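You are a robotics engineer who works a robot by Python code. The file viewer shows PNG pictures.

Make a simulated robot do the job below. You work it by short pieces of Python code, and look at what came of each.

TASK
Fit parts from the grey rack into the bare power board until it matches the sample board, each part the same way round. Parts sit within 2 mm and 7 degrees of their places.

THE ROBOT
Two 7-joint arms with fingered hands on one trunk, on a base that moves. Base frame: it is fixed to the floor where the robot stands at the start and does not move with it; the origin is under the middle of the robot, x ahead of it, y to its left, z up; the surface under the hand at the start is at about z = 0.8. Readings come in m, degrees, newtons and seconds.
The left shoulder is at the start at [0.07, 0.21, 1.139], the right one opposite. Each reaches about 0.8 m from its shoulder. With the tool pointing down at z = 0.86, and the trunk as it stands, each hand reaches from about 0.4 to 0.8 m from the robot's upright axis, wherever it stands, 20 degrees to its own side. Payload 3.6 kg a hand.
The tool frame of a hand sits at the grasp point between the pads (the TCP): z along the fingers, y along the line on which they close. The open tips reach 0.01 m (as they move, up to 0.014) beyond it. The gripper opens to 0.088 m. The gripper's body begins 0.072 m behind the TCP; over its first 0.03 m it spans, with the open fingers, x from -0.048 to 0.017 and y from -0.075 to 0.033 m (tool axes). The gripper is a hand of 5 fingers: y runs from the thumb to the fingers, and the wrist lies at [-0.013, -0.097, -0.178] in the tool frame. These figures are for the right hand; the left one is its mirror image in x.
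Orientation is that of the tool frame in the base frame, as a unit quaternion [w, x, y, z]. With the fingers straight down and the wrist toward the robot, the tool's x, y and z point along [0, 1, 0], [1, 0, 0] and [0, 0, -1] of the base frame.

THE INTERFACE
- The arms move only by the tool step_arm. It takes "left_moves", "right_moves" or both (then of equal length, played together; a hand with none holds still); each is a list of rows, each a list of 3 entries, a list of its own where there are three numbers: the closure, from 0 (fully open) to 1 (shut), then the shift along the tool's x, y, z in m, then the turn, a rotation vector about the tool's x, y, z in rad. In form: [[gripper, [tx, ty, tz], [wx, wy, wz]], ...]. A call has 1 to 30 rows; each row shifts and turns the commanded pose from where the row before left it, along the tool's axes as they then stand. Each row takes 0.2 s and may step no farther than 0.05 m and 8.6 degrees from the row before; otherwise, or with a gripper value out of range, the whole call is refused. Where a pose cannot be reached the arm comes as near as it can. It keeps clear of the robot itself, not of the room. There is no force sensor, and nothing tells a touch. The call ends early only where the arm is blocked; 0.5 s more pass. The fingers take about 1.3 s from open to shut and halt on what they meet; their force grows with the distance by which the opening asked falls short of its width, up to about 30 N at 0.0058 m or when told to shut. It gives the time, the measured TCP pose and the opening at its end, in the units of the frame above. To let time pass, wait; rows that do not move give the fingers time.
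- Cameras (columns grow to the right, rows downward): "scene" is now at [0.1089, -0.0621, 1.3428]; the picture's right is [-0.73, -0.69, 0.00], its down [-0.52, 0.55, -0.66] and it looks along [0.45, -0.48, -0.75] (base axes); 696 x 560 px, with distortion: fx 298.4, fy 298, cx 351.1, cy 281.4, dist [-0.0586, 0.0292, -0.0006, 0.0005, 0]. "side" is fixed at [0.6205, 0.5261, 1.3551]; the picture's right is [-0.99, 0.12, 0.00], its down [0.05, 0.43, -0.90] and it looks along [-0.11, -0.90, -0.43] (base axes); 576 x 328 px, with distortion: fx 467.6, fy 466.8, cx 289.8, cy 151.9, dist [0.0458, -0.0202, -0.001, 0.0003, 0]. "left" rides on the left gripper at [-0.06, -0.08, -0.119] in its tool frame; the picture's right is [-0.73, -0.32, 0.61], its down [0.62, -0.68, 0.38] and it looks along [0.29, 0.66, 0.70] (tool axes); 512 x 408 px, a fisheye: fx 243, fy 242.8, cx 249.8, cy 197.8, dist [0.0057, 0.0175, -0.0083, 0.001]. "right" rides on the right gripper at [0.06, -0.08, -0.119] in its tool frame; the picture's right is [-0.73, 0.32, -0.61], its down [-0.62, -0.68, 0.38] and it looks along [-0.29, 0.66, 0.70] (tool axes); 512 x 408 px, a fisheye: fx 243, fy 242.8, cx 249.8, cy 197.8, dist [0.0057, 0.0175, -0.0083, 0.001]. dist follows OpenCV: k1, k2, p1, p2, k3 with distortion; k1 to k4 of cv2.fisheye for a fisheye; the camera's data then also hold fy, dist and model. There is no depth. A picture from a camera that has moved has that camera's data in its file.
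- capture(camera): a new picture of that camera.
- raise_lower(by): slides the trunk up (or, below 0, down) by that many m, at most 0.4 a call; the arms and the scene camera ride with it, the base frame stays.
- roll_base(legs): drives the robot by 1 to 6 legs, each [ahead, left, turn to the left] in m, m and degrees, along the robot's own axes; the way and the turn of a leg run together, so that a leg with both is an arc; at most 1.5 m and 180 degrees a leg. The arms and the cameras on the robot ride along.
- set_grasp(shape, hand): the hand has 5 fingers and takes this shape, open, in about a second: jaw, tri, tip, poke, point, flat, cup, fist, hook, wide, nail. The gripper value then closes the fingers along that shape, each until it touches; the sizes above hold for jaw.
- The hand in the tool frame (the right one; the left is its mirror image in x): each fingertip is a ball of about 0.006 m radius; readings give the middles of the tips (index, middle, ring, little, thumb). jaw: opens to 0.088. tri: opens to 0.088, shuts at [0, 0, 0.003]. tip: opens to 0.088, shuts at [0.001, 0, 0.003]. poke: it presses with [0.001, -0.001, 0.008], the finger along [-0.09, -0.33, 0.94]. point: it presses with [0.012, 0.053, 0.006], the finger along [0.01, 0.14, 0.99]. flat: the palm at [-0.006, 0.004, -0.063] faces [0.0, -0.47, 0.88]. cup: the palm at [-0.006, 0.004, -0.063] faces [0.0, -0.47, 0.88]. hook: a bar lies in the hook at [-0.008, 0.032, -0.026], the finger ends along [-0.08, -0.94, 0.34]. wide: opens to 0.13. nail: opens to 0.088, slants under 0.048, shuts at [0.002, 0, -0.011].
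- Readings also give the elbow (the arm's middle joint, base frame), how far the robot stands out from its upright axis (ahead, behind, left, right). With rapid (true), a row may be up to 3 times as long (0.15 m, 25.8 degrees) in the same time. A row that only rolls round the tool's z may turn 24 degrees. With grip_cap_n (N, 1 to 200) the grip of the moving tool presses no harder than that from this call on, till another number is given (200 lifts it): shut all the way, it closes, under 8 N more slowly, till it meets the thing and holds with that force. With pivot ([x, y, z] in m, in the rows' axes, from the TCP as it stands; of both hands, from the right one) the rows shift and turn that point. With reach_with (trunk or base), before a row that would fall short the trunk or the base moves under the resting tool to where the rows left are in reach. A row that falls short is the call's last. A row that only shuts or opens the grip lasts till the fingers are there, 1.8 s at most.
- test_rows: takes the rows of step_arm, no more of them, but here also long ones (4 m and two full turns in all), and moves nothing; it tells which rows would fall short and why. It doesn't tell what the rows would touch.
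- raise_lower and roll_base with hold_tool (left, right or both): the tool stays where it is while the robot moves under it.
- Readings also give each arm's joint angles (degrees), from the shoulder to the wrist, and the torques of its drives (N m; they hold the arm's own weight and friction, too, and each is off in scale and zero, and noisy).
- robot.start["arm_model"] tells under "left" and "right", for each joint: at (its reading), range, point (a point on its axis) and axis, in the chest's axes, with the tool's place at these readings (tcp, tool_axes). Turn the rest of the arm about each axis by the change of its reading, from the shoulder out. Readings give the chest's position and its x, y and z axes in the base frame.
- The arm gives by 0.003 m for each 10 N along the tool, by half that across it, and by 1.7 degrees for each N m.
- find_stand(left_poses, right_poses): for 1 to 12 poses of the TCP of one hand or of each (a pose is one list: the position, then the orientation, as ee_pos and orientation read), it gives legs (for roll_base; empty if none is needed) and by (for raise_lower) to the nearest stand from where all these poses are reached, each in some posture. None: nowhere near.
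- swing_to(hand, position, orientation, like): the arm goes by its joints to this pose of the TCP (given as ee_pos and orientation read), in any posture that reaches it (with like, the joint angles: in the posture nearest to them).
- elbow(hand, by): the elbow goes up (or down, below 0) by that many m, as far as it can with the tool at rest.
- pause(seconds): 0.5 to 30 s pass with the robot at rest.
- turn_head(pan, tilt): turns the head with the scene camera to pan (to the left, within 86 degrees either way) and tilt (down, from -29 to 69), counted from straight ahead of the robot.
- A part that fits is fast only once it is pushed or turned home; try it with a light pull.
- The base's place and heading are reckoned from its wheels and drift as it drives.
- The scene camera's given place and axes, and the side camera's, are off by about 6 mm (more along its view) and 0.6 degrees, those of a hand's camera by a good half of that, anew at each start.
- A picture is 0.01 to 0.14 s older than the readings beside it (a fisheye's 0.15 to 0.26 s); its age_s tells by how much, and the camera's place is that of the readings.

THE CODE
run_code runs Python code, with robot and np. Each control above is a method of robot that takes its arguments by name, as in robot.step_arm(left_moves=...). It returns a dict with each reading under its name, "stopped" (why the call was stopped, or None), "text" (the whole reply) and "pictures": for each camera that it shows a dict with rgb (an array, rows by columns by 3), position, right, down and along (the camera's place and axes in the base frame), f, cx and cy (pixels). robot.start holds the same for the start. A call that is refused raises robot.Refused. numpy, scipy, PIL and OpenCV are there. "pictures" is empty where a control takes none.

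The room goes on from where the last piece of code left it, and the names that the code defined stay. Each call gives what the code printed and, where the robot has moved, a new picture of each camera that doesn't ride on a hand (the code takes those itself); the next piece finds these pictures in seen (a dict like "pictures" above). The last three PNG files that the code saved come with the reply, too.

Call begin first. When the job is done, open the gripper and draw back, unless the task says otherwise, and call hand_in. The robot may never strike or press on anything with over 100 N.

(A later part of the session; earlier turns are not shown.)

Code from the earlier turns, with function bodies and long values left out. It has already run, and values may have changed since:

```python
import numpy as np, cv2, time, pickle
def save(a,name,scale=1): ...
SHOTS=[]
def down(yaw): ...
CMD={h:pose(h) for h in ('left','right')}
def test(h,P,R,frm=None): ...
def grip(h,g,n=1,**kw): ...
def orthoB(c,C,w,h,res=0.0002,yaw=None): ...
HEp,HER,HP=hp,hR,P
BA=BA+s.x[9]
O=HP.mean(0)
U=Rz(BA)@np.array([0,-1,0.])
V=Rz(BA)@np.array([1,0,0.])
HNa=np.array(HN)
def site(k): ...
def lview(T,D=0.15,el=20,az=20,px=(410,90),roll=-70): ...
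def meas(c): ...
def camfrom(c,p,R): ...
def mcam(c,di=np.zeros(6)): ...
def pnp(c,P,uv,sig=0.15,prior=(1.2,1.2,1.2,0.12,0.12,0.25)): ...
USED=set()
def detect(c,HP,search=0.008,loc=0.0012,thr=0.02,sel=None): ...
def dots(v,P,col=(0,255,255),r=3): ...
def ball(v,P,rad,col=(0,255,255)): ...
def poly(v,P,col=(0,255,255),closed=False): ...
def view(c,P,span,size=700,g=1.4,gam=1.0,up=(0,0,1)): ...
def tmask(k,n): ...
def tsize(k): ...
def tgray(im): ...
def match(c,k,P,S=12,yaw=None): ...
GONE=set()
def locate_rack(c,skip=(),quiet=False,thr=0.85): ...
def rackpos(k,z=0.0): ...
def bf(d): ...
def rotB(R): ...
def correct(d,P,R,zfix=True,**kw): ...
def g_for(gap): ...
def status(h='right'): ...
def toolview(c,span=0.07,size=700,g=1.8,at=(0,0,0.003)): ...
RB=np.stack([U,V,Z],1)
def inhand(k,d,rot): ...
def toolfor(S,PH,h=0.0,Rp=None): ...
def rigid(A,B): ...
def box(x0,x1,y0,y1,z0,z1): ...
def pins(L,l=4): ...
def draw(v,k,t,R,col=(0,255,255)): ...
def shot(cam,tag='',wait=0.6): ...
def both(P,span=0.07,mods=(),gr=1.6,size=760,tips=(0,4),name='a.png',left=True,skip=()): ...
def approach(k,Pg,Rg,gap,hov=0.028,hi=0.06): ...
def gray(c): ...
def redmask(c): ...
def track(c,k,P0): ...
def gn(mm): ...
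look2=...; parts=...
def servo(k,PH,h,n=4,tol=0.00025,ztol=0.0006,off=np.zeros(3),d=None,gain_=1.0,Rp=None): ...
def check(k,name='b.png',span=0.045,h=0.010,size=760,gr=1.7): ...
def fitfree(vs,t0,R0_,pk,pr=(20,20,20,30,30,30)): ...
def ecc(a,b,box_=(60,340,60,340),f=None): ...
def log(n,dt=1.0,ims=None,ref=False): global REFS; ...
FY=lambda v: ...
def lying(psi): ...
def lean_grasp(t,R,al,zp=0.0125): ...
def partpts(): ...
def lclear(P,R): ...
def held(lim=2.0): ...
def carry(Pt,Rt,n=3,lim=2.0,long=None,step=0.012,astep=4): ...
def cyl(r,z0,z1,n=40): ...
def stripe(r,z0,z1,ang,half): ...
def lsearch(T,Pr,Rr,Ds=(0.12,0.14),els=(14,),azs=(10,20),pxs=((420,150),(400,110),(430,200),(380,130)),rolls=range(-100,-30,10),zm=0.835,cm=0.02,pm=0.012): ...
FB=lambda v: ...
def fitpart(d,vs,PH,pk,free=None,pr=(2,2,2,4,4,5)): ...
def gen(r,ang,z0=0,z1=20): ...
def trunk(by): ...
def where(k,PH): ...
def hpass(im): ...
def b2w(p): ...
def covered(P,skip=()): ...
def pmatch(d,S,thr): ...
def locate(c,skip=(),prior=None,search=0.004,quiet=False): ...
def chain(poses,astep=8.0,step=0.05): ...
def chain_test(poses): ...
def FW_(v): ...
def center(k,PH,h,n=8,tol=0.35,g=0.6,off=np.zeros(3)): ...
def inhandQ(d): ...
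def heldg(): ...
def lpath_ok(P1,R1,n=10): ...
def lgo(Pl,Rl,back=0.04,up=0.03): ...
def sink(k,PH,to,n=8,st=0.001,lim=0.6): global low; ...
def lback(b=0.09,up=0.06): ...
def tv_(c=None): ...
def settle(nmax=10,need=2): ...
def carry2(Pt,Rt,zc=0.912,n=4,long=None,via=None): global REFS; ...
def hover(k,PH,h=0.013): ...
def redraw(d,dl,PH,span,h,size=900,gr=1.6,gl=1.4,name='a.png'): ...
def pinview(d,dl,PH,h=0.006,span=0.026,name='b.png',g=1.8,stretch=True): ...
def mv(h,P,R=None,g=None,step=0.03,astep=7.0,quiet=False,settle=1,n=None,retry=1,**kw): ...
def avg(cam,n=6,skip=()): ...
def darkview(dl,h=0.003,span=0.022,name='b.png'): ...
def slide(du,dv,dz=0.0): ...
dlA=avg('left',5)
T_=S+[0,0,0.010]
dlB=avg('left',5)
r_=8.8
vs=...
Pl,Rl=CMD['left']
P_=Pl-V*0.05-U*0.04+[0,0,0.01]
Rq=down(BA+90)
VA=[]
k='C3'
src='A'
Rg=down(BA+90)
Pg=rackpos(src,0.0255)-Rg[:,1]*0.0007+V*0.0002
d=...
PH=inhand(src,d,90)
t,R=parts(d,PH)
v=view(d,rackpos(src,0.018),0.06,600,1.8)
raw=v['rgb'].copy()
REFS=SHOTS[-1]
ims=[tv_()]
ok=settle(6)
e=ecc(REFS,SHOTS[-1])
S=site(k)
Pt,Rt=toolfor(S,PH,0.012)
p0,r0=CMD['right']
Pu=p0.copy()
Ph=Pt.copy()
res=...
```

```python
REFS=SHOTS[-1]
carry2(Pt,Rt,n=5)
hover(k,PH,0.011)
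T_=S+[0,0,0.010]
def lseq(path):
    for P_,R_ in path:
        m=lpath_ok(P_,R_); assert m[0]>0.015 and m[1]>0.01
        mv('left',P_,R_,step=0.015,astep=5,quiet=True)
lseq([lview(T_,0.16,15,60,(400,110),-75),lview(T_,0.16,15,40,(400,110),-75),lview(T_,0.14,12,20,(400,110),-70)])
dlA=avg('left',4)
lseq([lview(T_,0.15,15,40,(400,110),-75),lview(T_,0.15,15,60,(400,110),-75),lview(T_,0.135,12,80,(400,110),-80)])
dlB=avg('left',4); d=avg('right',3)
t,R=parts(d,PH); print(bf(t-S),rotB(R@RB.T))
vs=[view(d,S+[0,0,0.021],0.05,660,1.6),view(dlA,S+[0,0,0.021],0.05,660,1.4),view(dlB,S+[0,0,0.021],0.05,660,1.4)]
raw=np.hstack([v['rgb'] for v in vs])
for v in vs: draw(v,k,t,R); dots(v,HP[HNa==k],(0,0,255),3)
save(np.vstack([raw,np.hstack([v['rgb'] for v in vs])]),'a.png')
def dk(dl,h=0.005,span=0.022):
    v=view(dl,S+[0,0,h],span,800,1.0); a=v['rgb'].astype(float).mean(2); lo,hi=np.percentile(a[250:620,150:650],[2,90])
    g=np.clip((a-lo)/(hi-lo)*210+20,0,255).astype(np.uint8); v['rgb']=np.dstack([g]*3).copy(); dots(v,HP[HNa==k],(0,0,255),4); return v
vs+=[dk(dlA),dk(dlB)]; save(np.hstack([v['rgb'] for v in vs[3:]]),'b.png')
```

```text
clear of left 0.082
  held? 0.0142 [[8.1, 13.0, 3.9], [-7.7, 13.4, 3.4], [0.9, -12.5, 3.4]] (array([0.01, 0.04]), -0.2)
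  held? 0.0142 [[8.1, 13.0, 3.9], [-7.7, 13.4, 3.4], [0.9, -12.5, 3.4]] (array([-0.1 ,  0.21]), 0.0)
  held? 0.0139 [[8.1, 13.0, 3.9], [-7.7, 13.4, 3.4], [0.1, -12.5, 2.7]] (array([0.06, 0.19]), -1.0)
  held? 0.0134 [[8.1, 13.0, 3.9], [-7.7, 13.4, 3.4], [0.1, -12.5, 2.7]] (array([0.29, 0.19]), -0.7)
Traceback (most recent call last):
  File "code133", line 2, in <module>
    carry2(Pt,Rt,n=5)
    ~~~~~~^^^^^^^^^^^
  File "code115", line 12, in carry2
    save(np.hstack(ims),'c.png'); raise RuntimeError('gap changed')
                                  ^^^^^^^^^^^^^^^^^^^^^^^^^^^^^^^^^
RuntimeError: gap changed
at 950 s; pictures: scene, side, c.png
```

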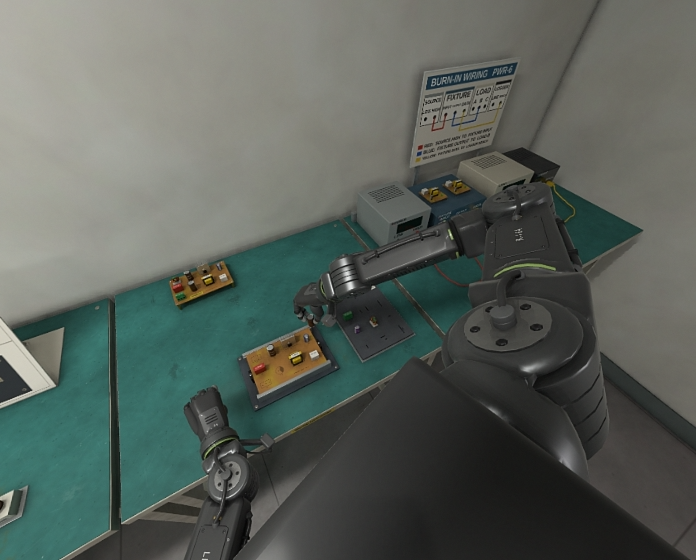

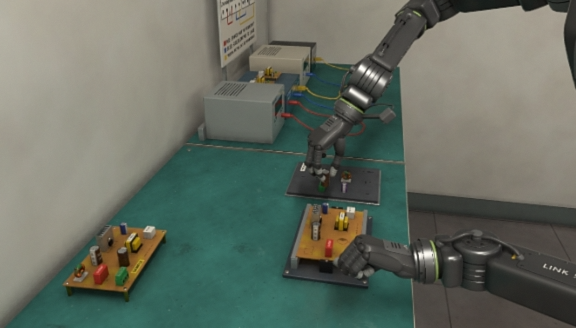

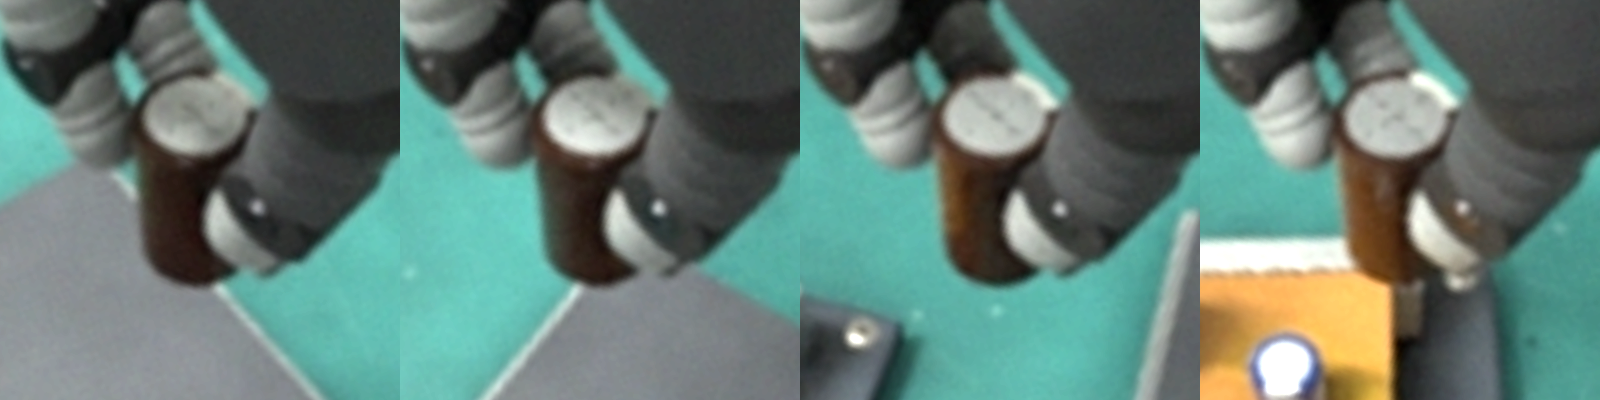

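```python
assert settle(4)
carry2(Pt,Rt,n=2)
hover(k,PH,0.011)
T_=S+[0,0,0.010]
def lseq(path):
    for P_,R_ in path:
        m=lpath_ok(P_,R_); assert m[0]>0.015 and m[1]>0.01
        mv('left',P_,R_,step=0.015,astep=5,quiet=True)
lseq([lview(T_,0.16,15,60,(400,110),-75),lview(T_,0.16,15,40,(400,110),-75),lview(T_,0.14,12,20,(400,110),-70)])
dlA=avg('left',4)
lseq([lview(T_,0.15,15,40,(400,110),-75),lview(T_,0.15,15,60,(400,110),-75),lview(T_,0.135,12,80,(400,110),-80)])
dlB=avg('left',4); d=avg('right',3)
t,R=parts(d,PH); print(bf(t-S),rotB(R@RB.T))
vs=[view(d,S+[0,0,0.021],0.05,660,1.6),view(dlA,S+[0,0,0.021],0.05,660,1.4),view(dlB,S+[0,0,0.021],0.05,660,1.4)]
raw=np.hstack([v['rgb'] for v in vs])
for v in vs: draw(v,k,t,R); dots(v,HP[HNa==k],(0,0,255),3)
save(np.vstack([raw,np.hstack([v['rgb'] for v in vs])]),'a.png')
def dk(dl,h=0.005,span=0.022):
    v=view(dl,S+[0,0,h],span,800,1.0); a=v['rgb'].astype(float).mean(2); lo,hi=np.percentile(a[250:620,150:650],[2,90])
    g=np.clip((a-lo)/(hi-lo)*210+20,0,255).astype(np.uint8); v['rgb']=np.dstack([g]*3).copy(); dots(v,HP[HNa==k],(0,0,255),4); return v
vs+=[dk(dlA),dk(dlB)]; save(np.hstack([v['rgb'] for v in vs[3:]]),'b.png')
```

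```text
950.7 0.0134 [[8.1, 13.0, 3.9], [-7.7, 13.4, 3.4], [0.1, -12.5, 2.7]] (array([0.44, 0.11]), -1.7)
951.7 0.0134 [[8.1, 13.0, 3.9], [-7.7, 13.4, 3.4], [0.1, -12.5, 2.7]] (array([0.43, 0.11]), -1.6)
952.7 0.0134 [[8.1, 13.0, 3.9], [-7.7, 13.4, 3.4], [0.1, -12.5, 2.7]] (array([0.43, 0.11]), -1.7)
clear of left 0.082
  held? 0.0134 [[8.1, 13.0, 3.9], [-7.7, 13.4, 3.4], [0.1, -12.5, 2.7]] (array([0.29, 0.2 ]), -0.8)
  held? 0.0134 [[8.1, 13.0, 3.9], [-7.7, 13.4, 3.4], [0.1, -12.5, 2.7]] (array([0.35, 0.17]), 0.2)
  held? 0.012 [[8.1, 13.0, 3.9], [-7.7, 13.4, 3.4], [0.1, -12.5, 2.7]] (array([0.79, 0.38]), 2.4)
Traceback (most recent call last):
  File "code134", line 2, in <module>
    carry2(Pt,Rt,n=2)
    ~~~~~~^^^^^^^^^^^
  File "code115", line 12, in carry2
    save(np.hstack(ims),'c.png'); raise RuntimeError('gap changed')
                                  ^^^^^^^^^^^^^^^^^^^^^^^^^^^^^^^^^
RuntimeError: gap changed
at 958 s; pictures: scene, side, c.png
```

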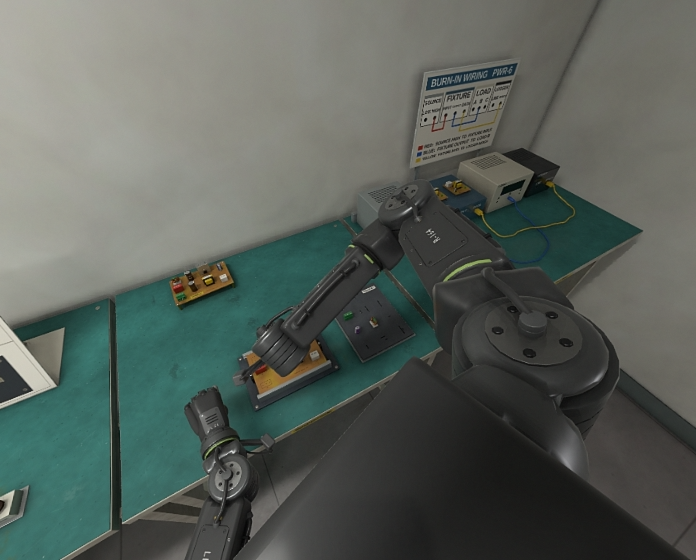

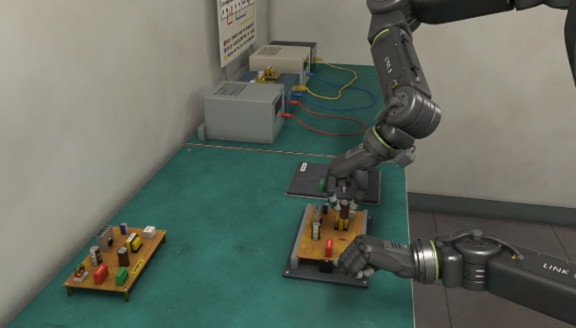

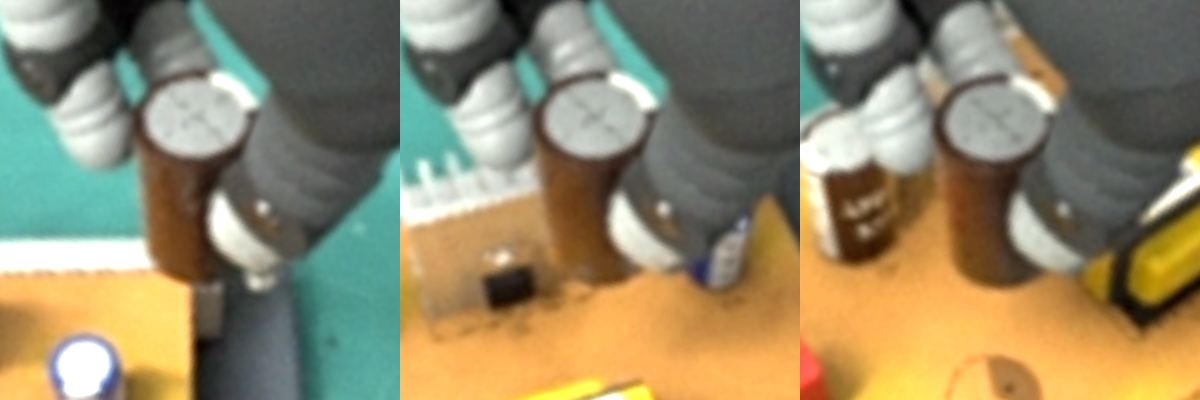

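```python
hover(k,PH,0.011); settle(4)
T_=S+[0,0,0.010]
def lseq(path):
    for P_,R_ in path:
        m=lpath_ok(P_,R_); assert m[0]>0.015 and m[1]>0.01
        mv('left',P_,R_,step=0.015,astep=5,quiet=True)
lseq([lview(T_,0.16,15,60,(400,110),-75),lview(T_,0.16,15,40,(400,110),-75),lview(T_,0.14,12,20,(400,110),-70)])
dlA=avg('left',4)
lseq([lview(T_,0.15,15,40,(400,110),-75),lview(T_,0.15,15,60,(400,110),-75),lview(T_,0.135,12,80,(400,110),-80)])
dlB=avg('left',4); d=avg('right',3); status()
t,R=parts(d,PH); print(bf(t-S),rotB(R@RB.T))
vs=[view(d,S+[0,0,0.021],0.05,660,1.6),view(dlA,S+[0,0,0.021],0.05,660,1.4),view(dlB,S+[0,0,0.021],0.05,660,1.4)]
raw=np.hstack([v['rgb'] for v in vs])
for v in vs: draw(v,k,t,R); dots(v,HP[HNa==k],(0,0,255),3)
save(np.vstack([raw,np.hstack([v['rgb'] for v in vs])]),'a.png')
def dk(dl,h=0.005,span=0.022):
    v=view(dl,S+[0,0,h],span,800,1.0); a=v['rgb'].astype(float).mean(2); lo,hi=np.percentile(a[250:620,150:650],[2,90])
    g=np.clip((a-lo)/(hi-lo)*210+20,0,255).astype(np.uint8); v['rgb']=np.dstack([g]*3).copy(); dots(v,HP[HNa==k],(0,0,255),4); return v
vs+=[dk(dlA),dk(dlB)]; save(np.hstack([v['rgb'] for v in vs[3:]]),'b.png')
```

```text
right n 34 med res 0.12 di [-0.53 -0.61 -1.57  0.   -0.09  0.04]
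right cmd [ 0.434  -0.1689  0.8702] read-cmd mm [-0.4  0.1 -0.7] deg [ 0.02 -0.27  0.01] gap 0.012 q [  70   43 -116  117   18  -77  117]
961.6 0.012 [[8.1, 13.0, 3.9], [-7.7, 13.4, 3.4], [0.1, -12.5, 2.7]] (array([0.42, 0.69]), -2.5)
962.6 0.012 [[8.1, 13.0, 3.9], [-7.7, 13.4, 3.4], [0.1, -12.5, 2.7]] (array([0.42, 0.69]), -2.5)
963.6 0.012 [[8.1, 13.0, 3.9], [-7.7, 13.4, 3.4], [0.1, -12.5, 2.7]] (array([0.42, 0.7 ]), -2.6)
min clear hand/parts/z [0.036 0.051 0.855]
min clear hand/parts/z [0.036 0.047 0.861]
min clear hand/parts/z [0.023 0.029 0.848]
left n 25 med res 0.14 di [-0.69  0.33  0.12  0.03  0.06 -0.04]
min clear hand/parts/z [0.023 0.029 0.848]
min clear hand/parts/z [0.031 0.04  0.858]
min clear hand/parts/z [0.032 0.026 0.845]
left n 17 med res 0.16 di [-1.5  -0.59  0.67  0.01  0.07 -0.14]
right n 29 med res 0.13 di [ 0.12 -1.28 -1.7   0.09 -0.14  0.1 ]
gap 0.012 tips [[8.1, 13.0, 3.9], [-7.7, 13.4, 3.4], [0.1, -12.5, 2.7]]
[ 0.05  0.74 11.48] [0.12 0.15 0.07]
at 978 s; pictures: scene, side, a.png, b.png
```

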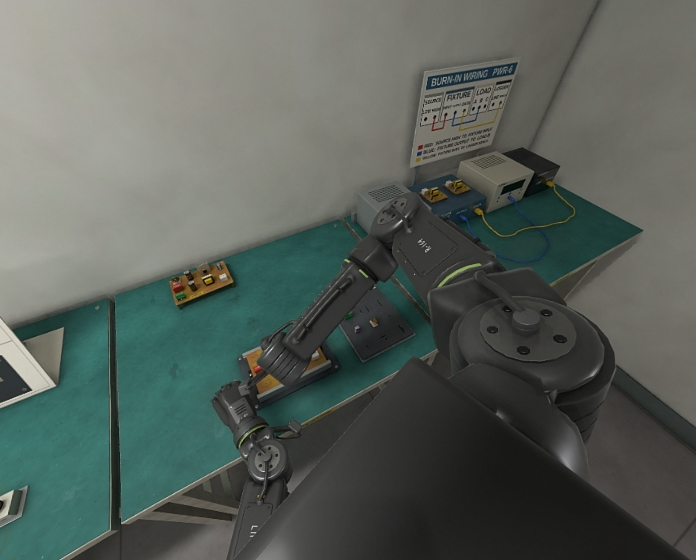

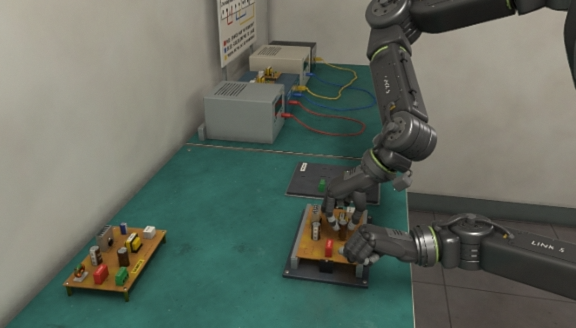

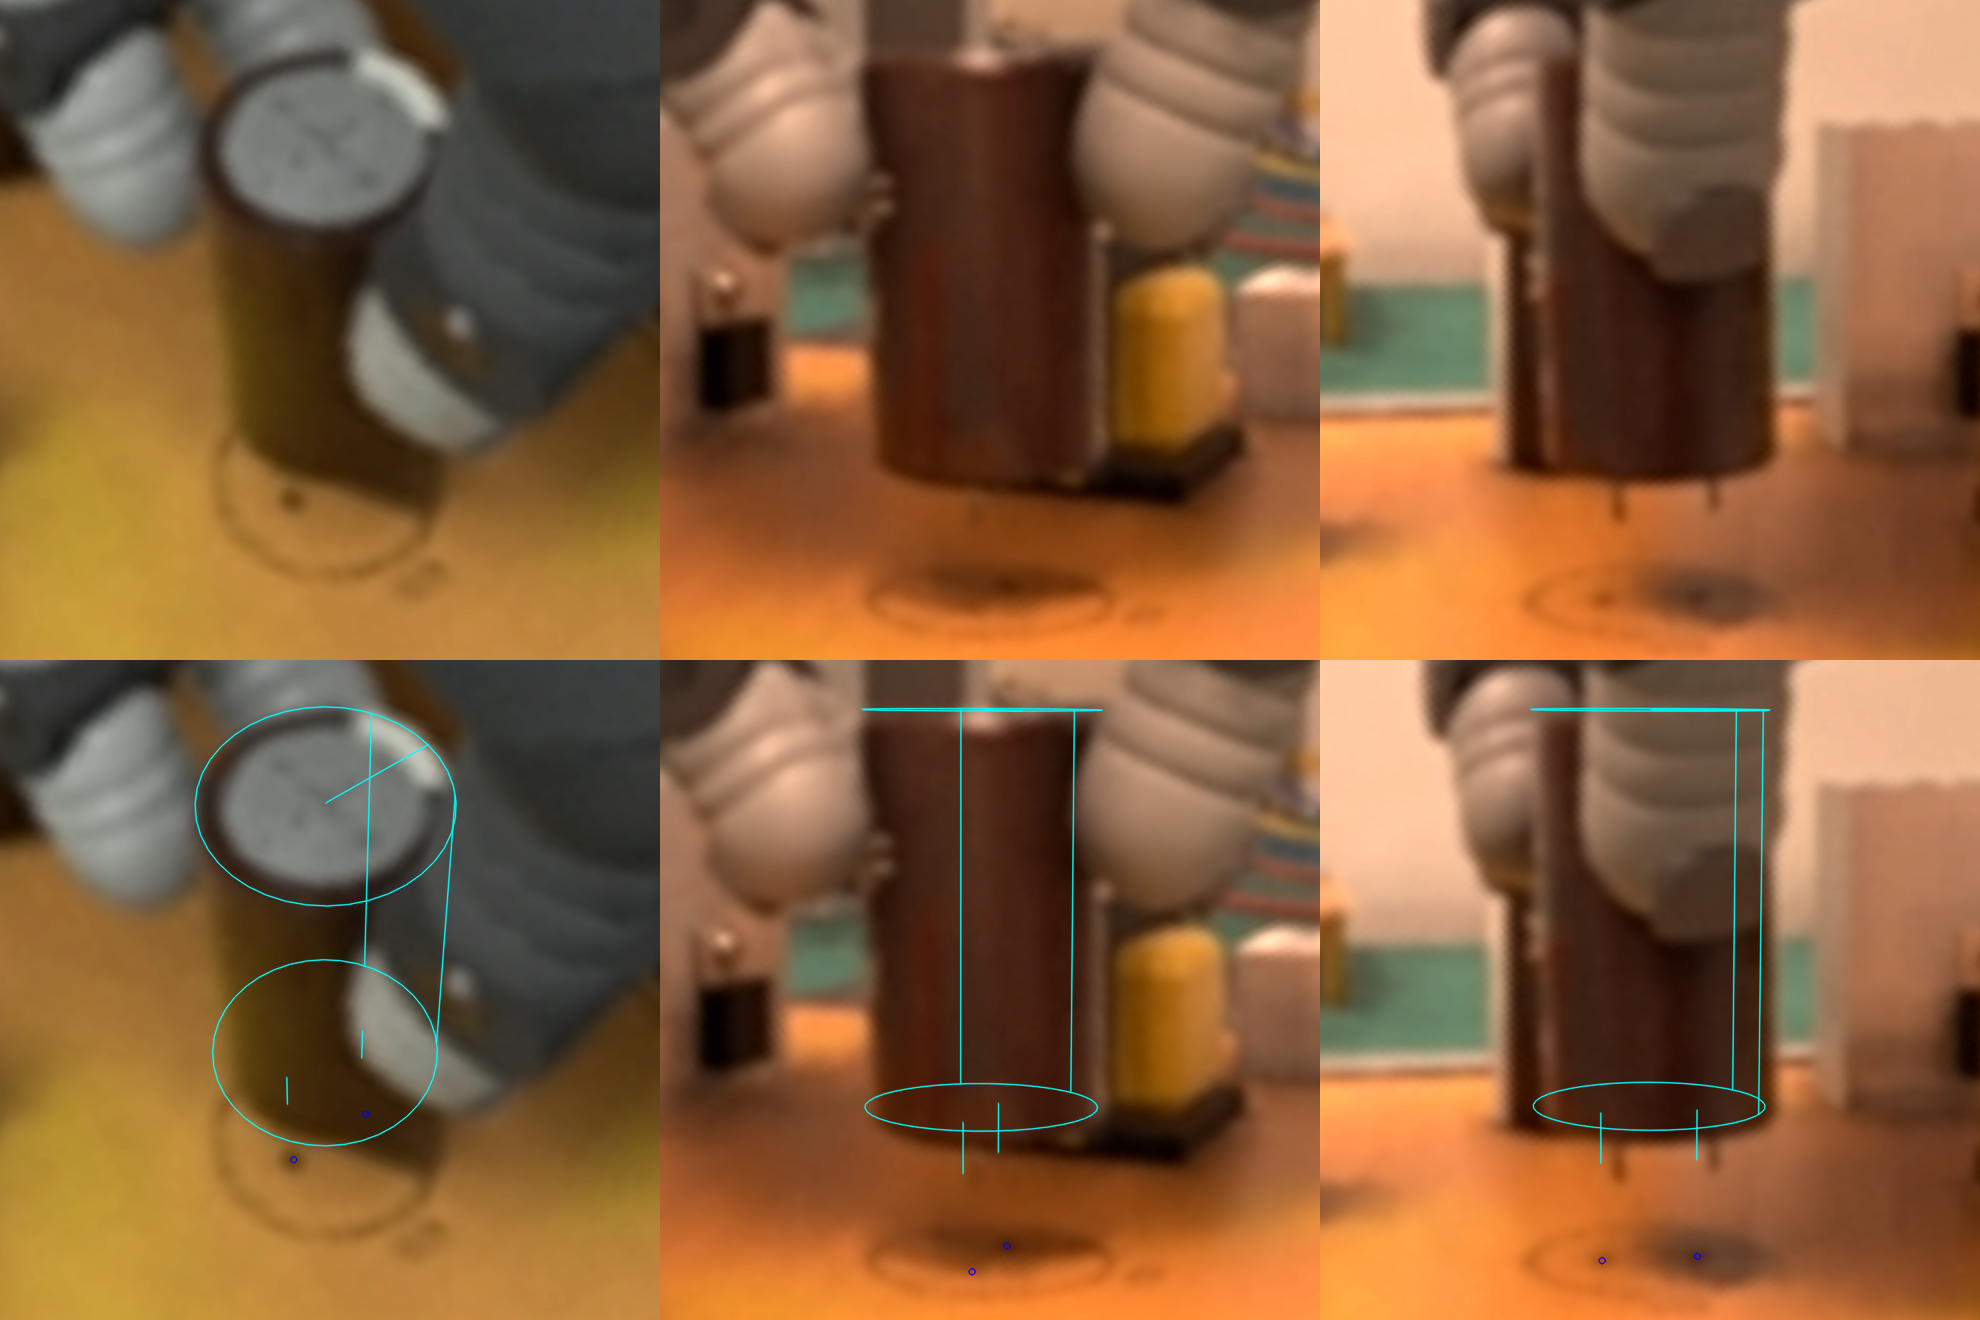

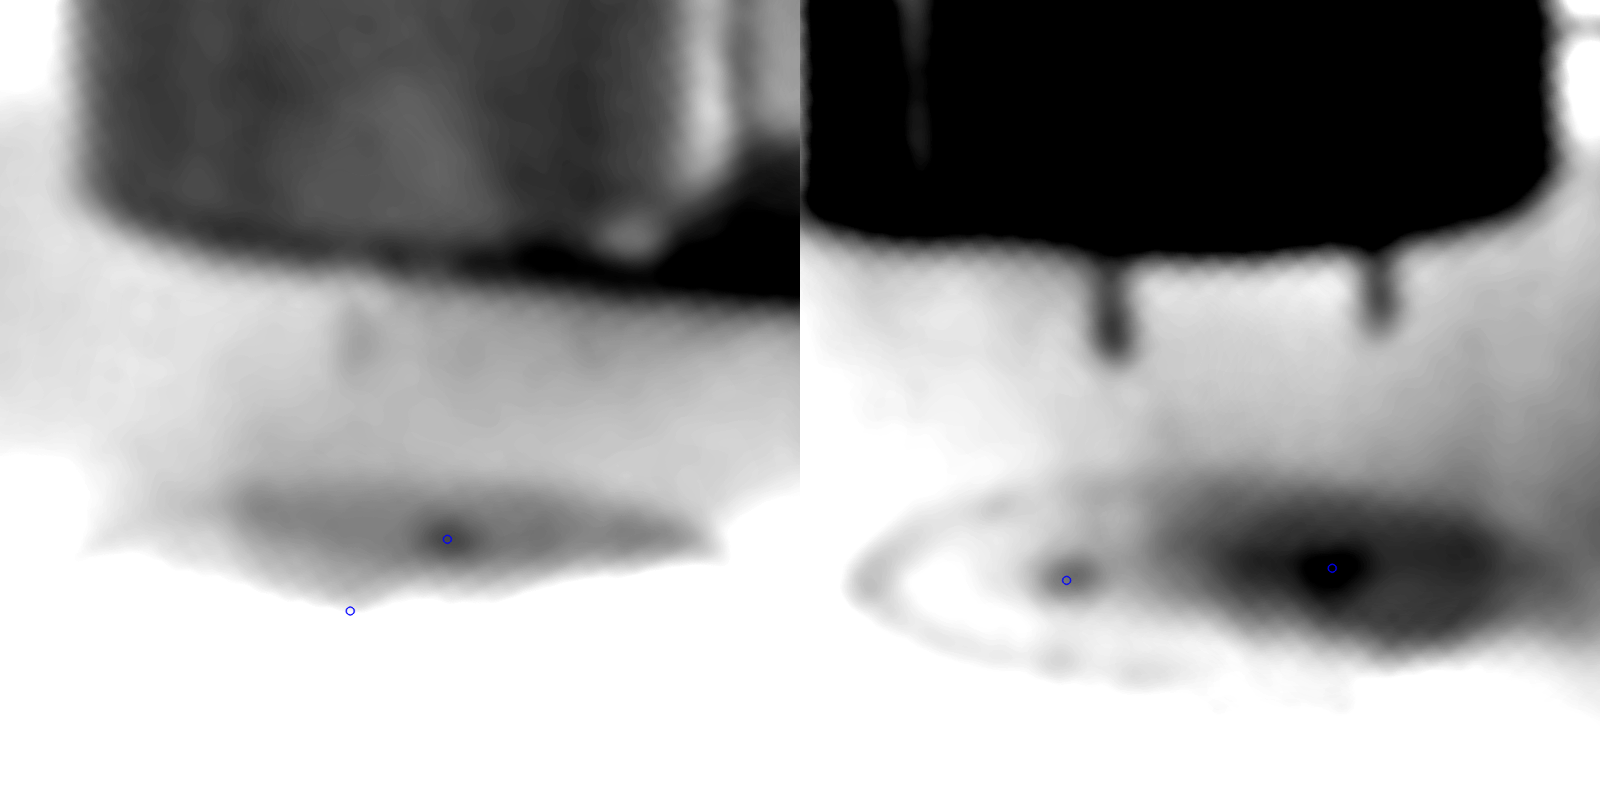

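```python
a_=np.radians(32)
pk=[(0,(0,0,30.5),(325,145),5),(0,('sil',r_),(208,250),5),(0,('sil',r_),(232,420),5),(0,(8.0*np.cos(a_),8.0*np.sin(a_),30.5),(359,63),5),(0,(8.0*np.cos(a_),-8.0*np.sin(a_),30.5),(440,124),5),
    (1,('sil',r_),(203,80),3),(1,('sil',r_),(210,300),3),(1,('sil',r_),(215,450),3),(1,('sil',r_),(448,300),5),(1,('sil',r_),(450,440),5),(1,('rim',r_,0.5),(320,481),4),(1,('rim',r_,30.5),(270,60),5),
    (2,('sil',r_),(215,70),4),(2,('sil',r_),(452,300),3),(2,('sil',r_),(456,440),3),(2,('rim',r_,0.5),(345,481),3),
    (3,(-3.75,0,-4),(357,378),(5,14)),(4,(-3.75,0,-4),(313,366),(3,10)),(4,(3.75,0,-4),(580,340),(3,10))]
PH=fitpart(d,vs,PH,pk,pr=(2,2,3,4,4,5))
t,R=parts(d,PH); print(bf(t-S),rotB(R@RB.T))
v3=[view(x,S+[0,0,0.021],0.05,660,g_) for x,g_ in((d,1.6),(dlA,1.4),(dlB,1.4))]
for v in v3: draw(v,k,t,R); dots(v,HP[HNa==k],(0,0,255),3)
save(np.hstack([v['rgb'] for v in v3]),'a.png')
d=servo(k,PH,0.0075,n=1,tol=0.0003,d=d)
d,ok=center(k,PH,0.0053,n=10,tol=0.3,g=0.6)
dl=avg('left',2); t,R=parts(d,PH); v=dk(dl,0.003); raw=v['rgb'].copy(); draw(v,k,t,R); save(np.hstack([raw,v['rgb']]),'b.png')
```

```text
change [ 1.21 -0.28 -1.02 -1.31 -1.67  3.02] sd [0.06 0.13 0.12 0.46 0.33 1.69] res [ 0.1  0.3  0.2 -0.3  0.3  0.2  0.   1.6 -0.8 -0.3  0.   1.4  1.3  0.6 -0.6  0.1 -1.3 -0.9  0.2  1.  -0.5 -0.  -1.3 -0.5 -0.8]
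[ 1.26  0.46 10.46] [-1.19 -1.52  3.1 ]
 off [1.26 0.46 2.96] [-1.19 -1.52  3.1 ] n 29 gap 0.012
 off [-0.36 -0.05  0.3 ] [-0.33 -0.13 -0.13] n 29 gap 0.012
 at [-0.31 -0.05  7.92] [-0.31 -0.14 -0.13] n 29 gap 0.012
 at [ 0.66 -0.21  6.1 ] [-0.3  -0.15 -0.09] n 28 gap 0.012
 at [-0.66 -0.34  5.2 ] [-0.24 -0.11 -0.09] n 28 gap 0.012
 at [0.8  0.41 5.49] [-0.26 -0.16 -0.08] n 28 gap 0.012
 at [-0.93 -0.35  5.85] [-0.24 -0.14 -0.1 ] n 29 gap 0.012
 at [-0.87 -0.06  5.03] [-0.28 -0.17 -0.09] n 29 gap 0.012
 at [ 0.73 -0.43  5.53] [-0.26 -0.17 -0.11] n 28 gap 0.012
 at [ 0.76 -0.15  4.69] [-0.3  -0.13 -0.11] n 29 gap 0.012
 at [-0.16 -0.23  5.62] [-0.23 -0.15 -0.07] n 28 gap 0.012
left n 15 med res 0.16 di [-1.56 -0.53  0.66 -0.02  0.01 -0.12]
at 991 s; pictures: scene, side, a.png, b.png
```

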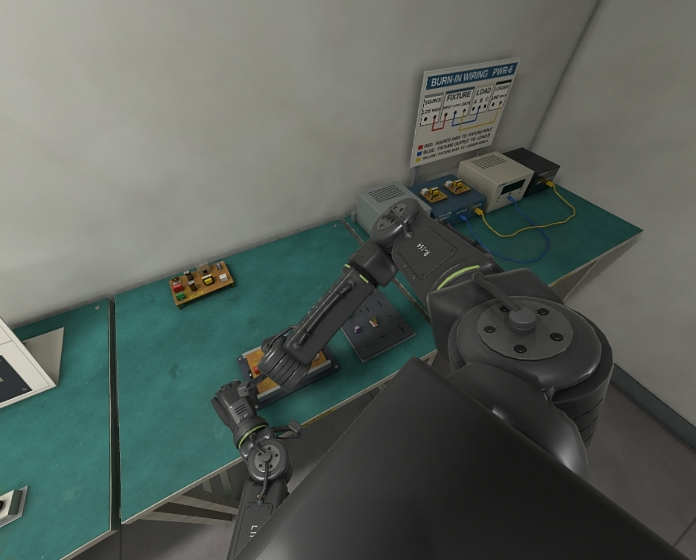

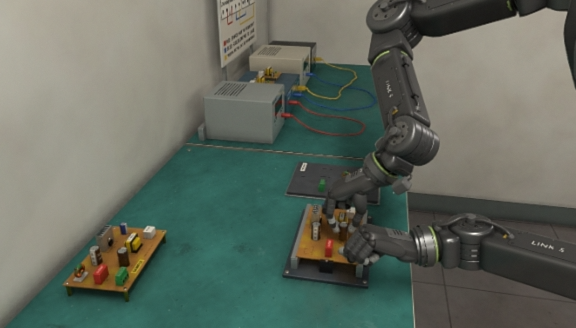

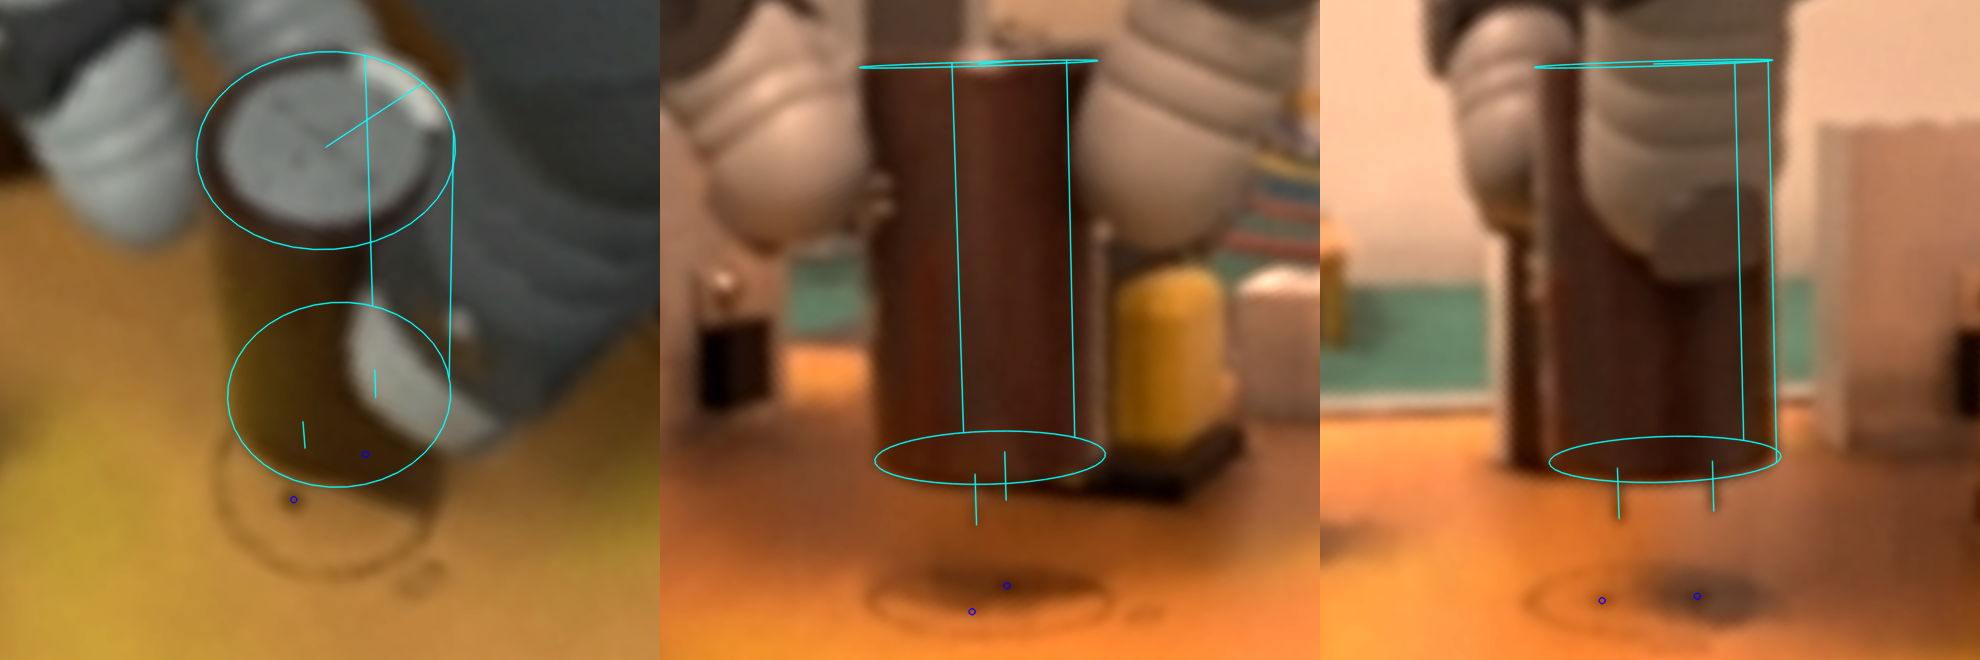

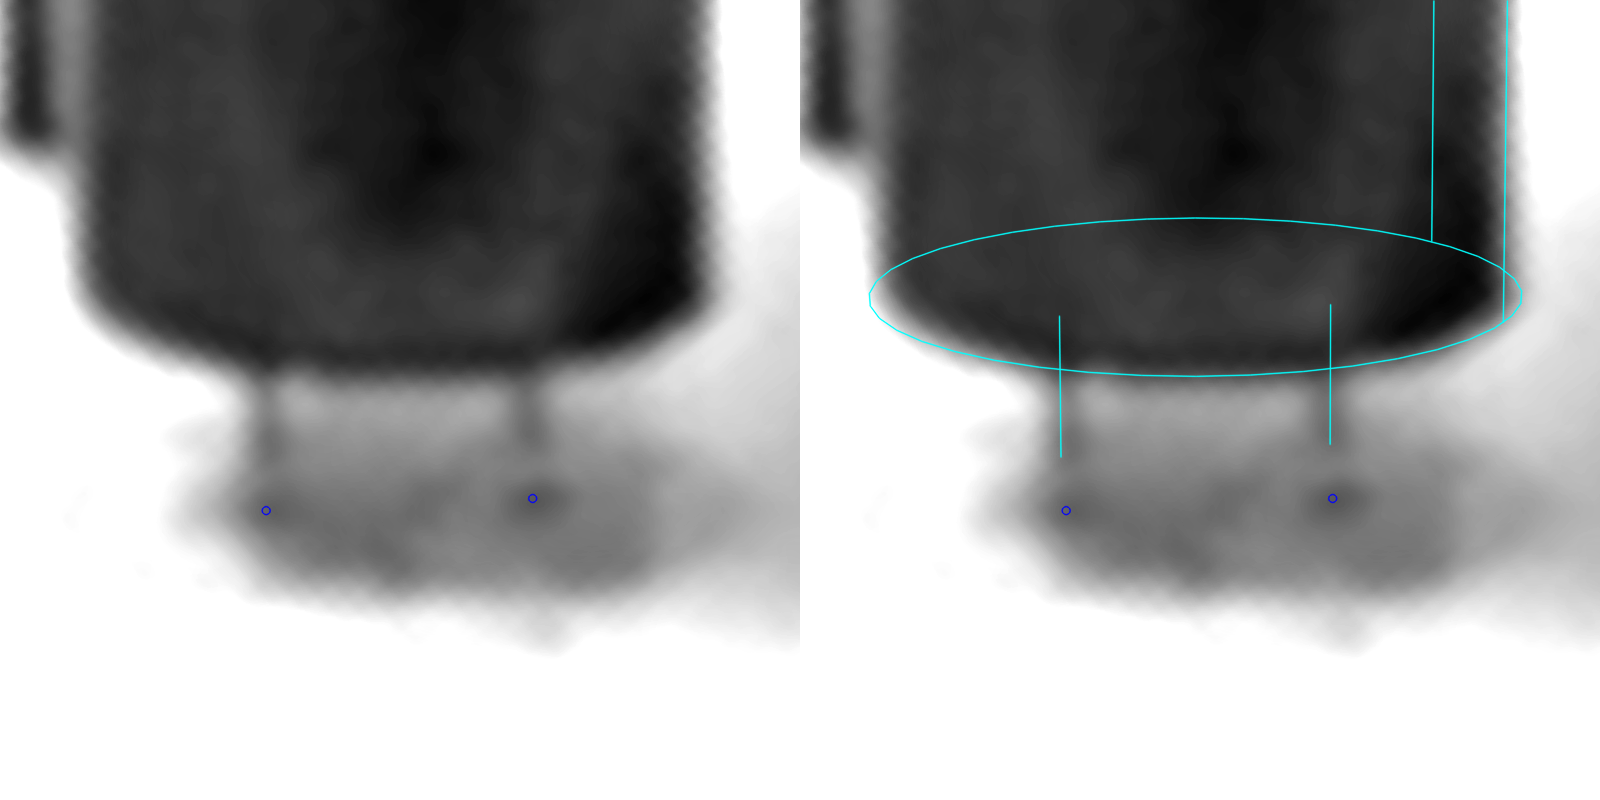

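```python
REFS=d; low=0
d,e=sink(k,PH,2.6,n=5,lim=0.2)
d,dl,vs=look2(k,PH,span=0.048,h=0.017,size=700,gr=1.6,gl=1.4)
```

```text
part [-0.06  0.    4.83] [-0.26 -0.16 -0.1 ] n 28 gap 0.012 slip (array([-0.01, -0.01]), -0.0)
 part [-0.02  0.25  4.05] [-0.26 -0.17 -0.13] n 29 gap 0.012 slip (array([-0.  , -0.01]), 0.0)
 part [-0.31 -0.07  2.56] [-0.24 -0.16 -0.09] n 29 gap 0.012 slip (array([-0.01, -0.02]), 0.0)
right n 27 med res 0.15 di [ 0.04 -1.37 -1.95  0.06 -0.08  0.02]
left n 15 med res 0.2 di [-1.87 -0.83  0.2  -0.09  0.03 -0.26]
part at [-0.24 -0.05  2.47] rot [-0.25 -0.18 -0.1 ] gap 0.012
at 996 s; pictures: scene, side, a.png
```

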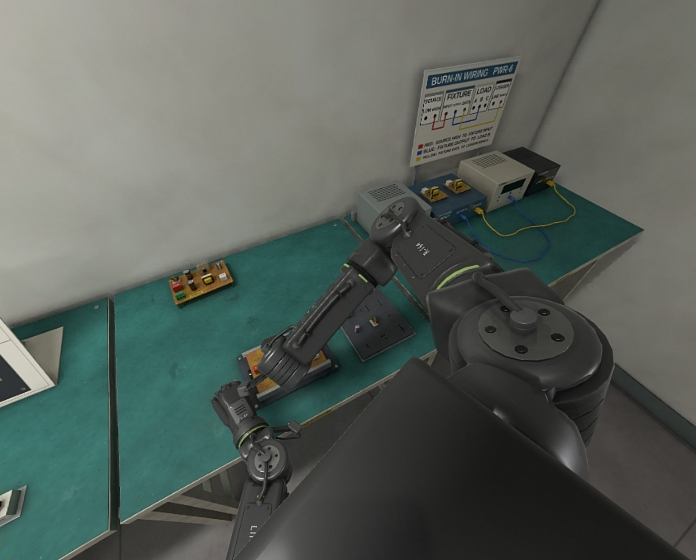

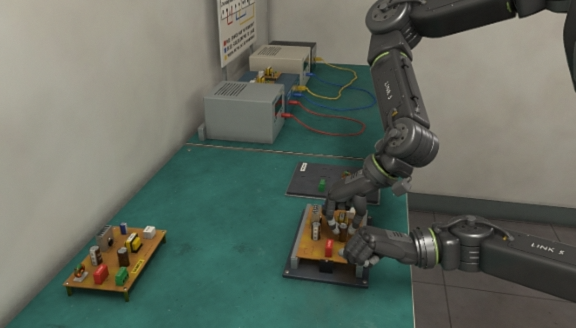

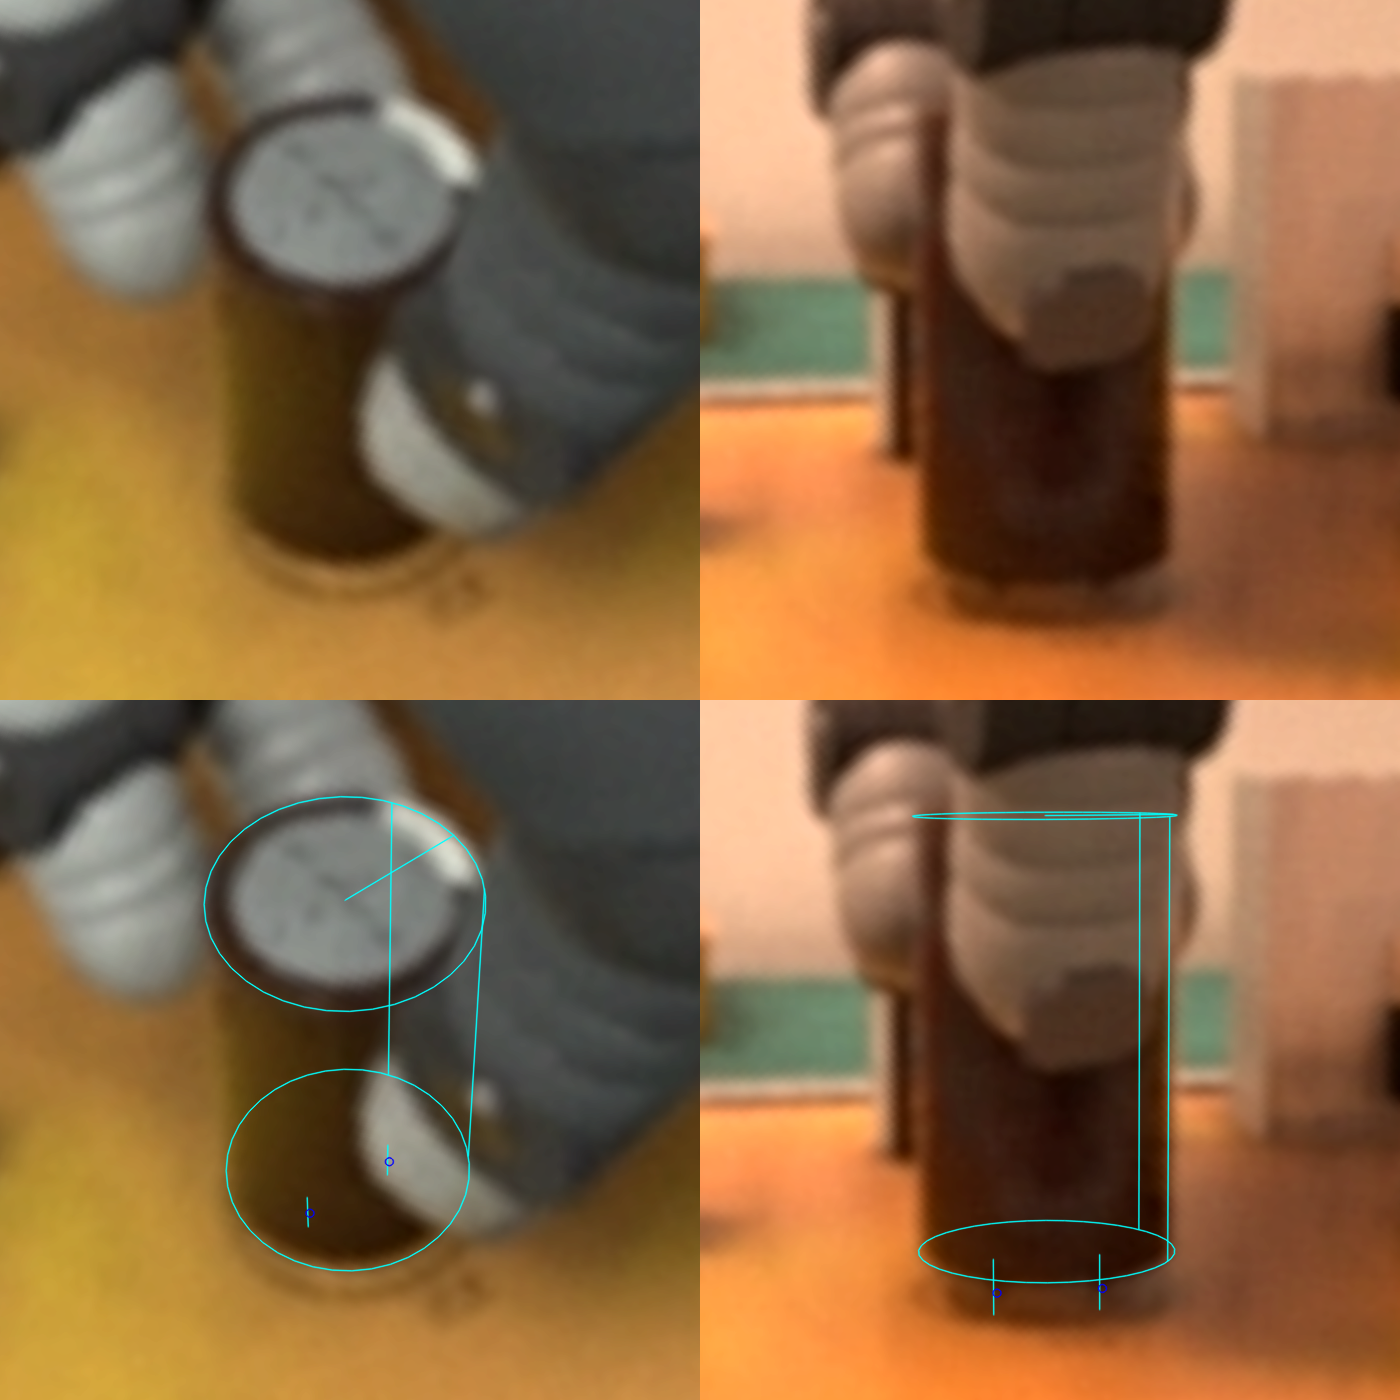

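```python
d,e=sink(k,PH,-0.6,n=5,lim=0.45)
print(low)
if e[2]<0.3:
    grip('right',gn(26),2)
    mv('right',CMD['right'][0]+[0,0,0.024],CMD['right'][1],step=0.006,quiet=True)
    trunk(low); low=0
    d,dl,vs=check(k,span=0.05,h=0.016,gr=1.5)
    USED.add(k)
```

```text
part [-0.22  0.13  1.79] [-0.28 -0.15 -0.11] n 28 gap 0.012 slip (array([-0.01, -0.02]), 0.0)
 part [-0.15  0.42  0.95] [-0.28 -0.2  -0.1 ] n 28 gap 0.012 slip (array([-0.02, -0.02]), -0.0)
 part [-0.39  0.   -0.35] [-0.27 -0.14 -0.05] n 27 gap 0.012 slip (array([ 0.  , -0.14]), 0.1)
 part [-0.29  0.21 -1.01] [-0.25 -0.11 -0.05] n 27 gap 0.012 slip (array([ 0.04, -0.37]), 0.5)
0.007
right n 29 med res 0.16 di [-0.1  -0.97 -1.3   0.05 -0.09  0.05]
left n 14 med res 0.18 di [-1.67 -0.88  0.66 -0.08 -0.01 -0.15]
at 1006 s; pictures: scene, side, b.png
```

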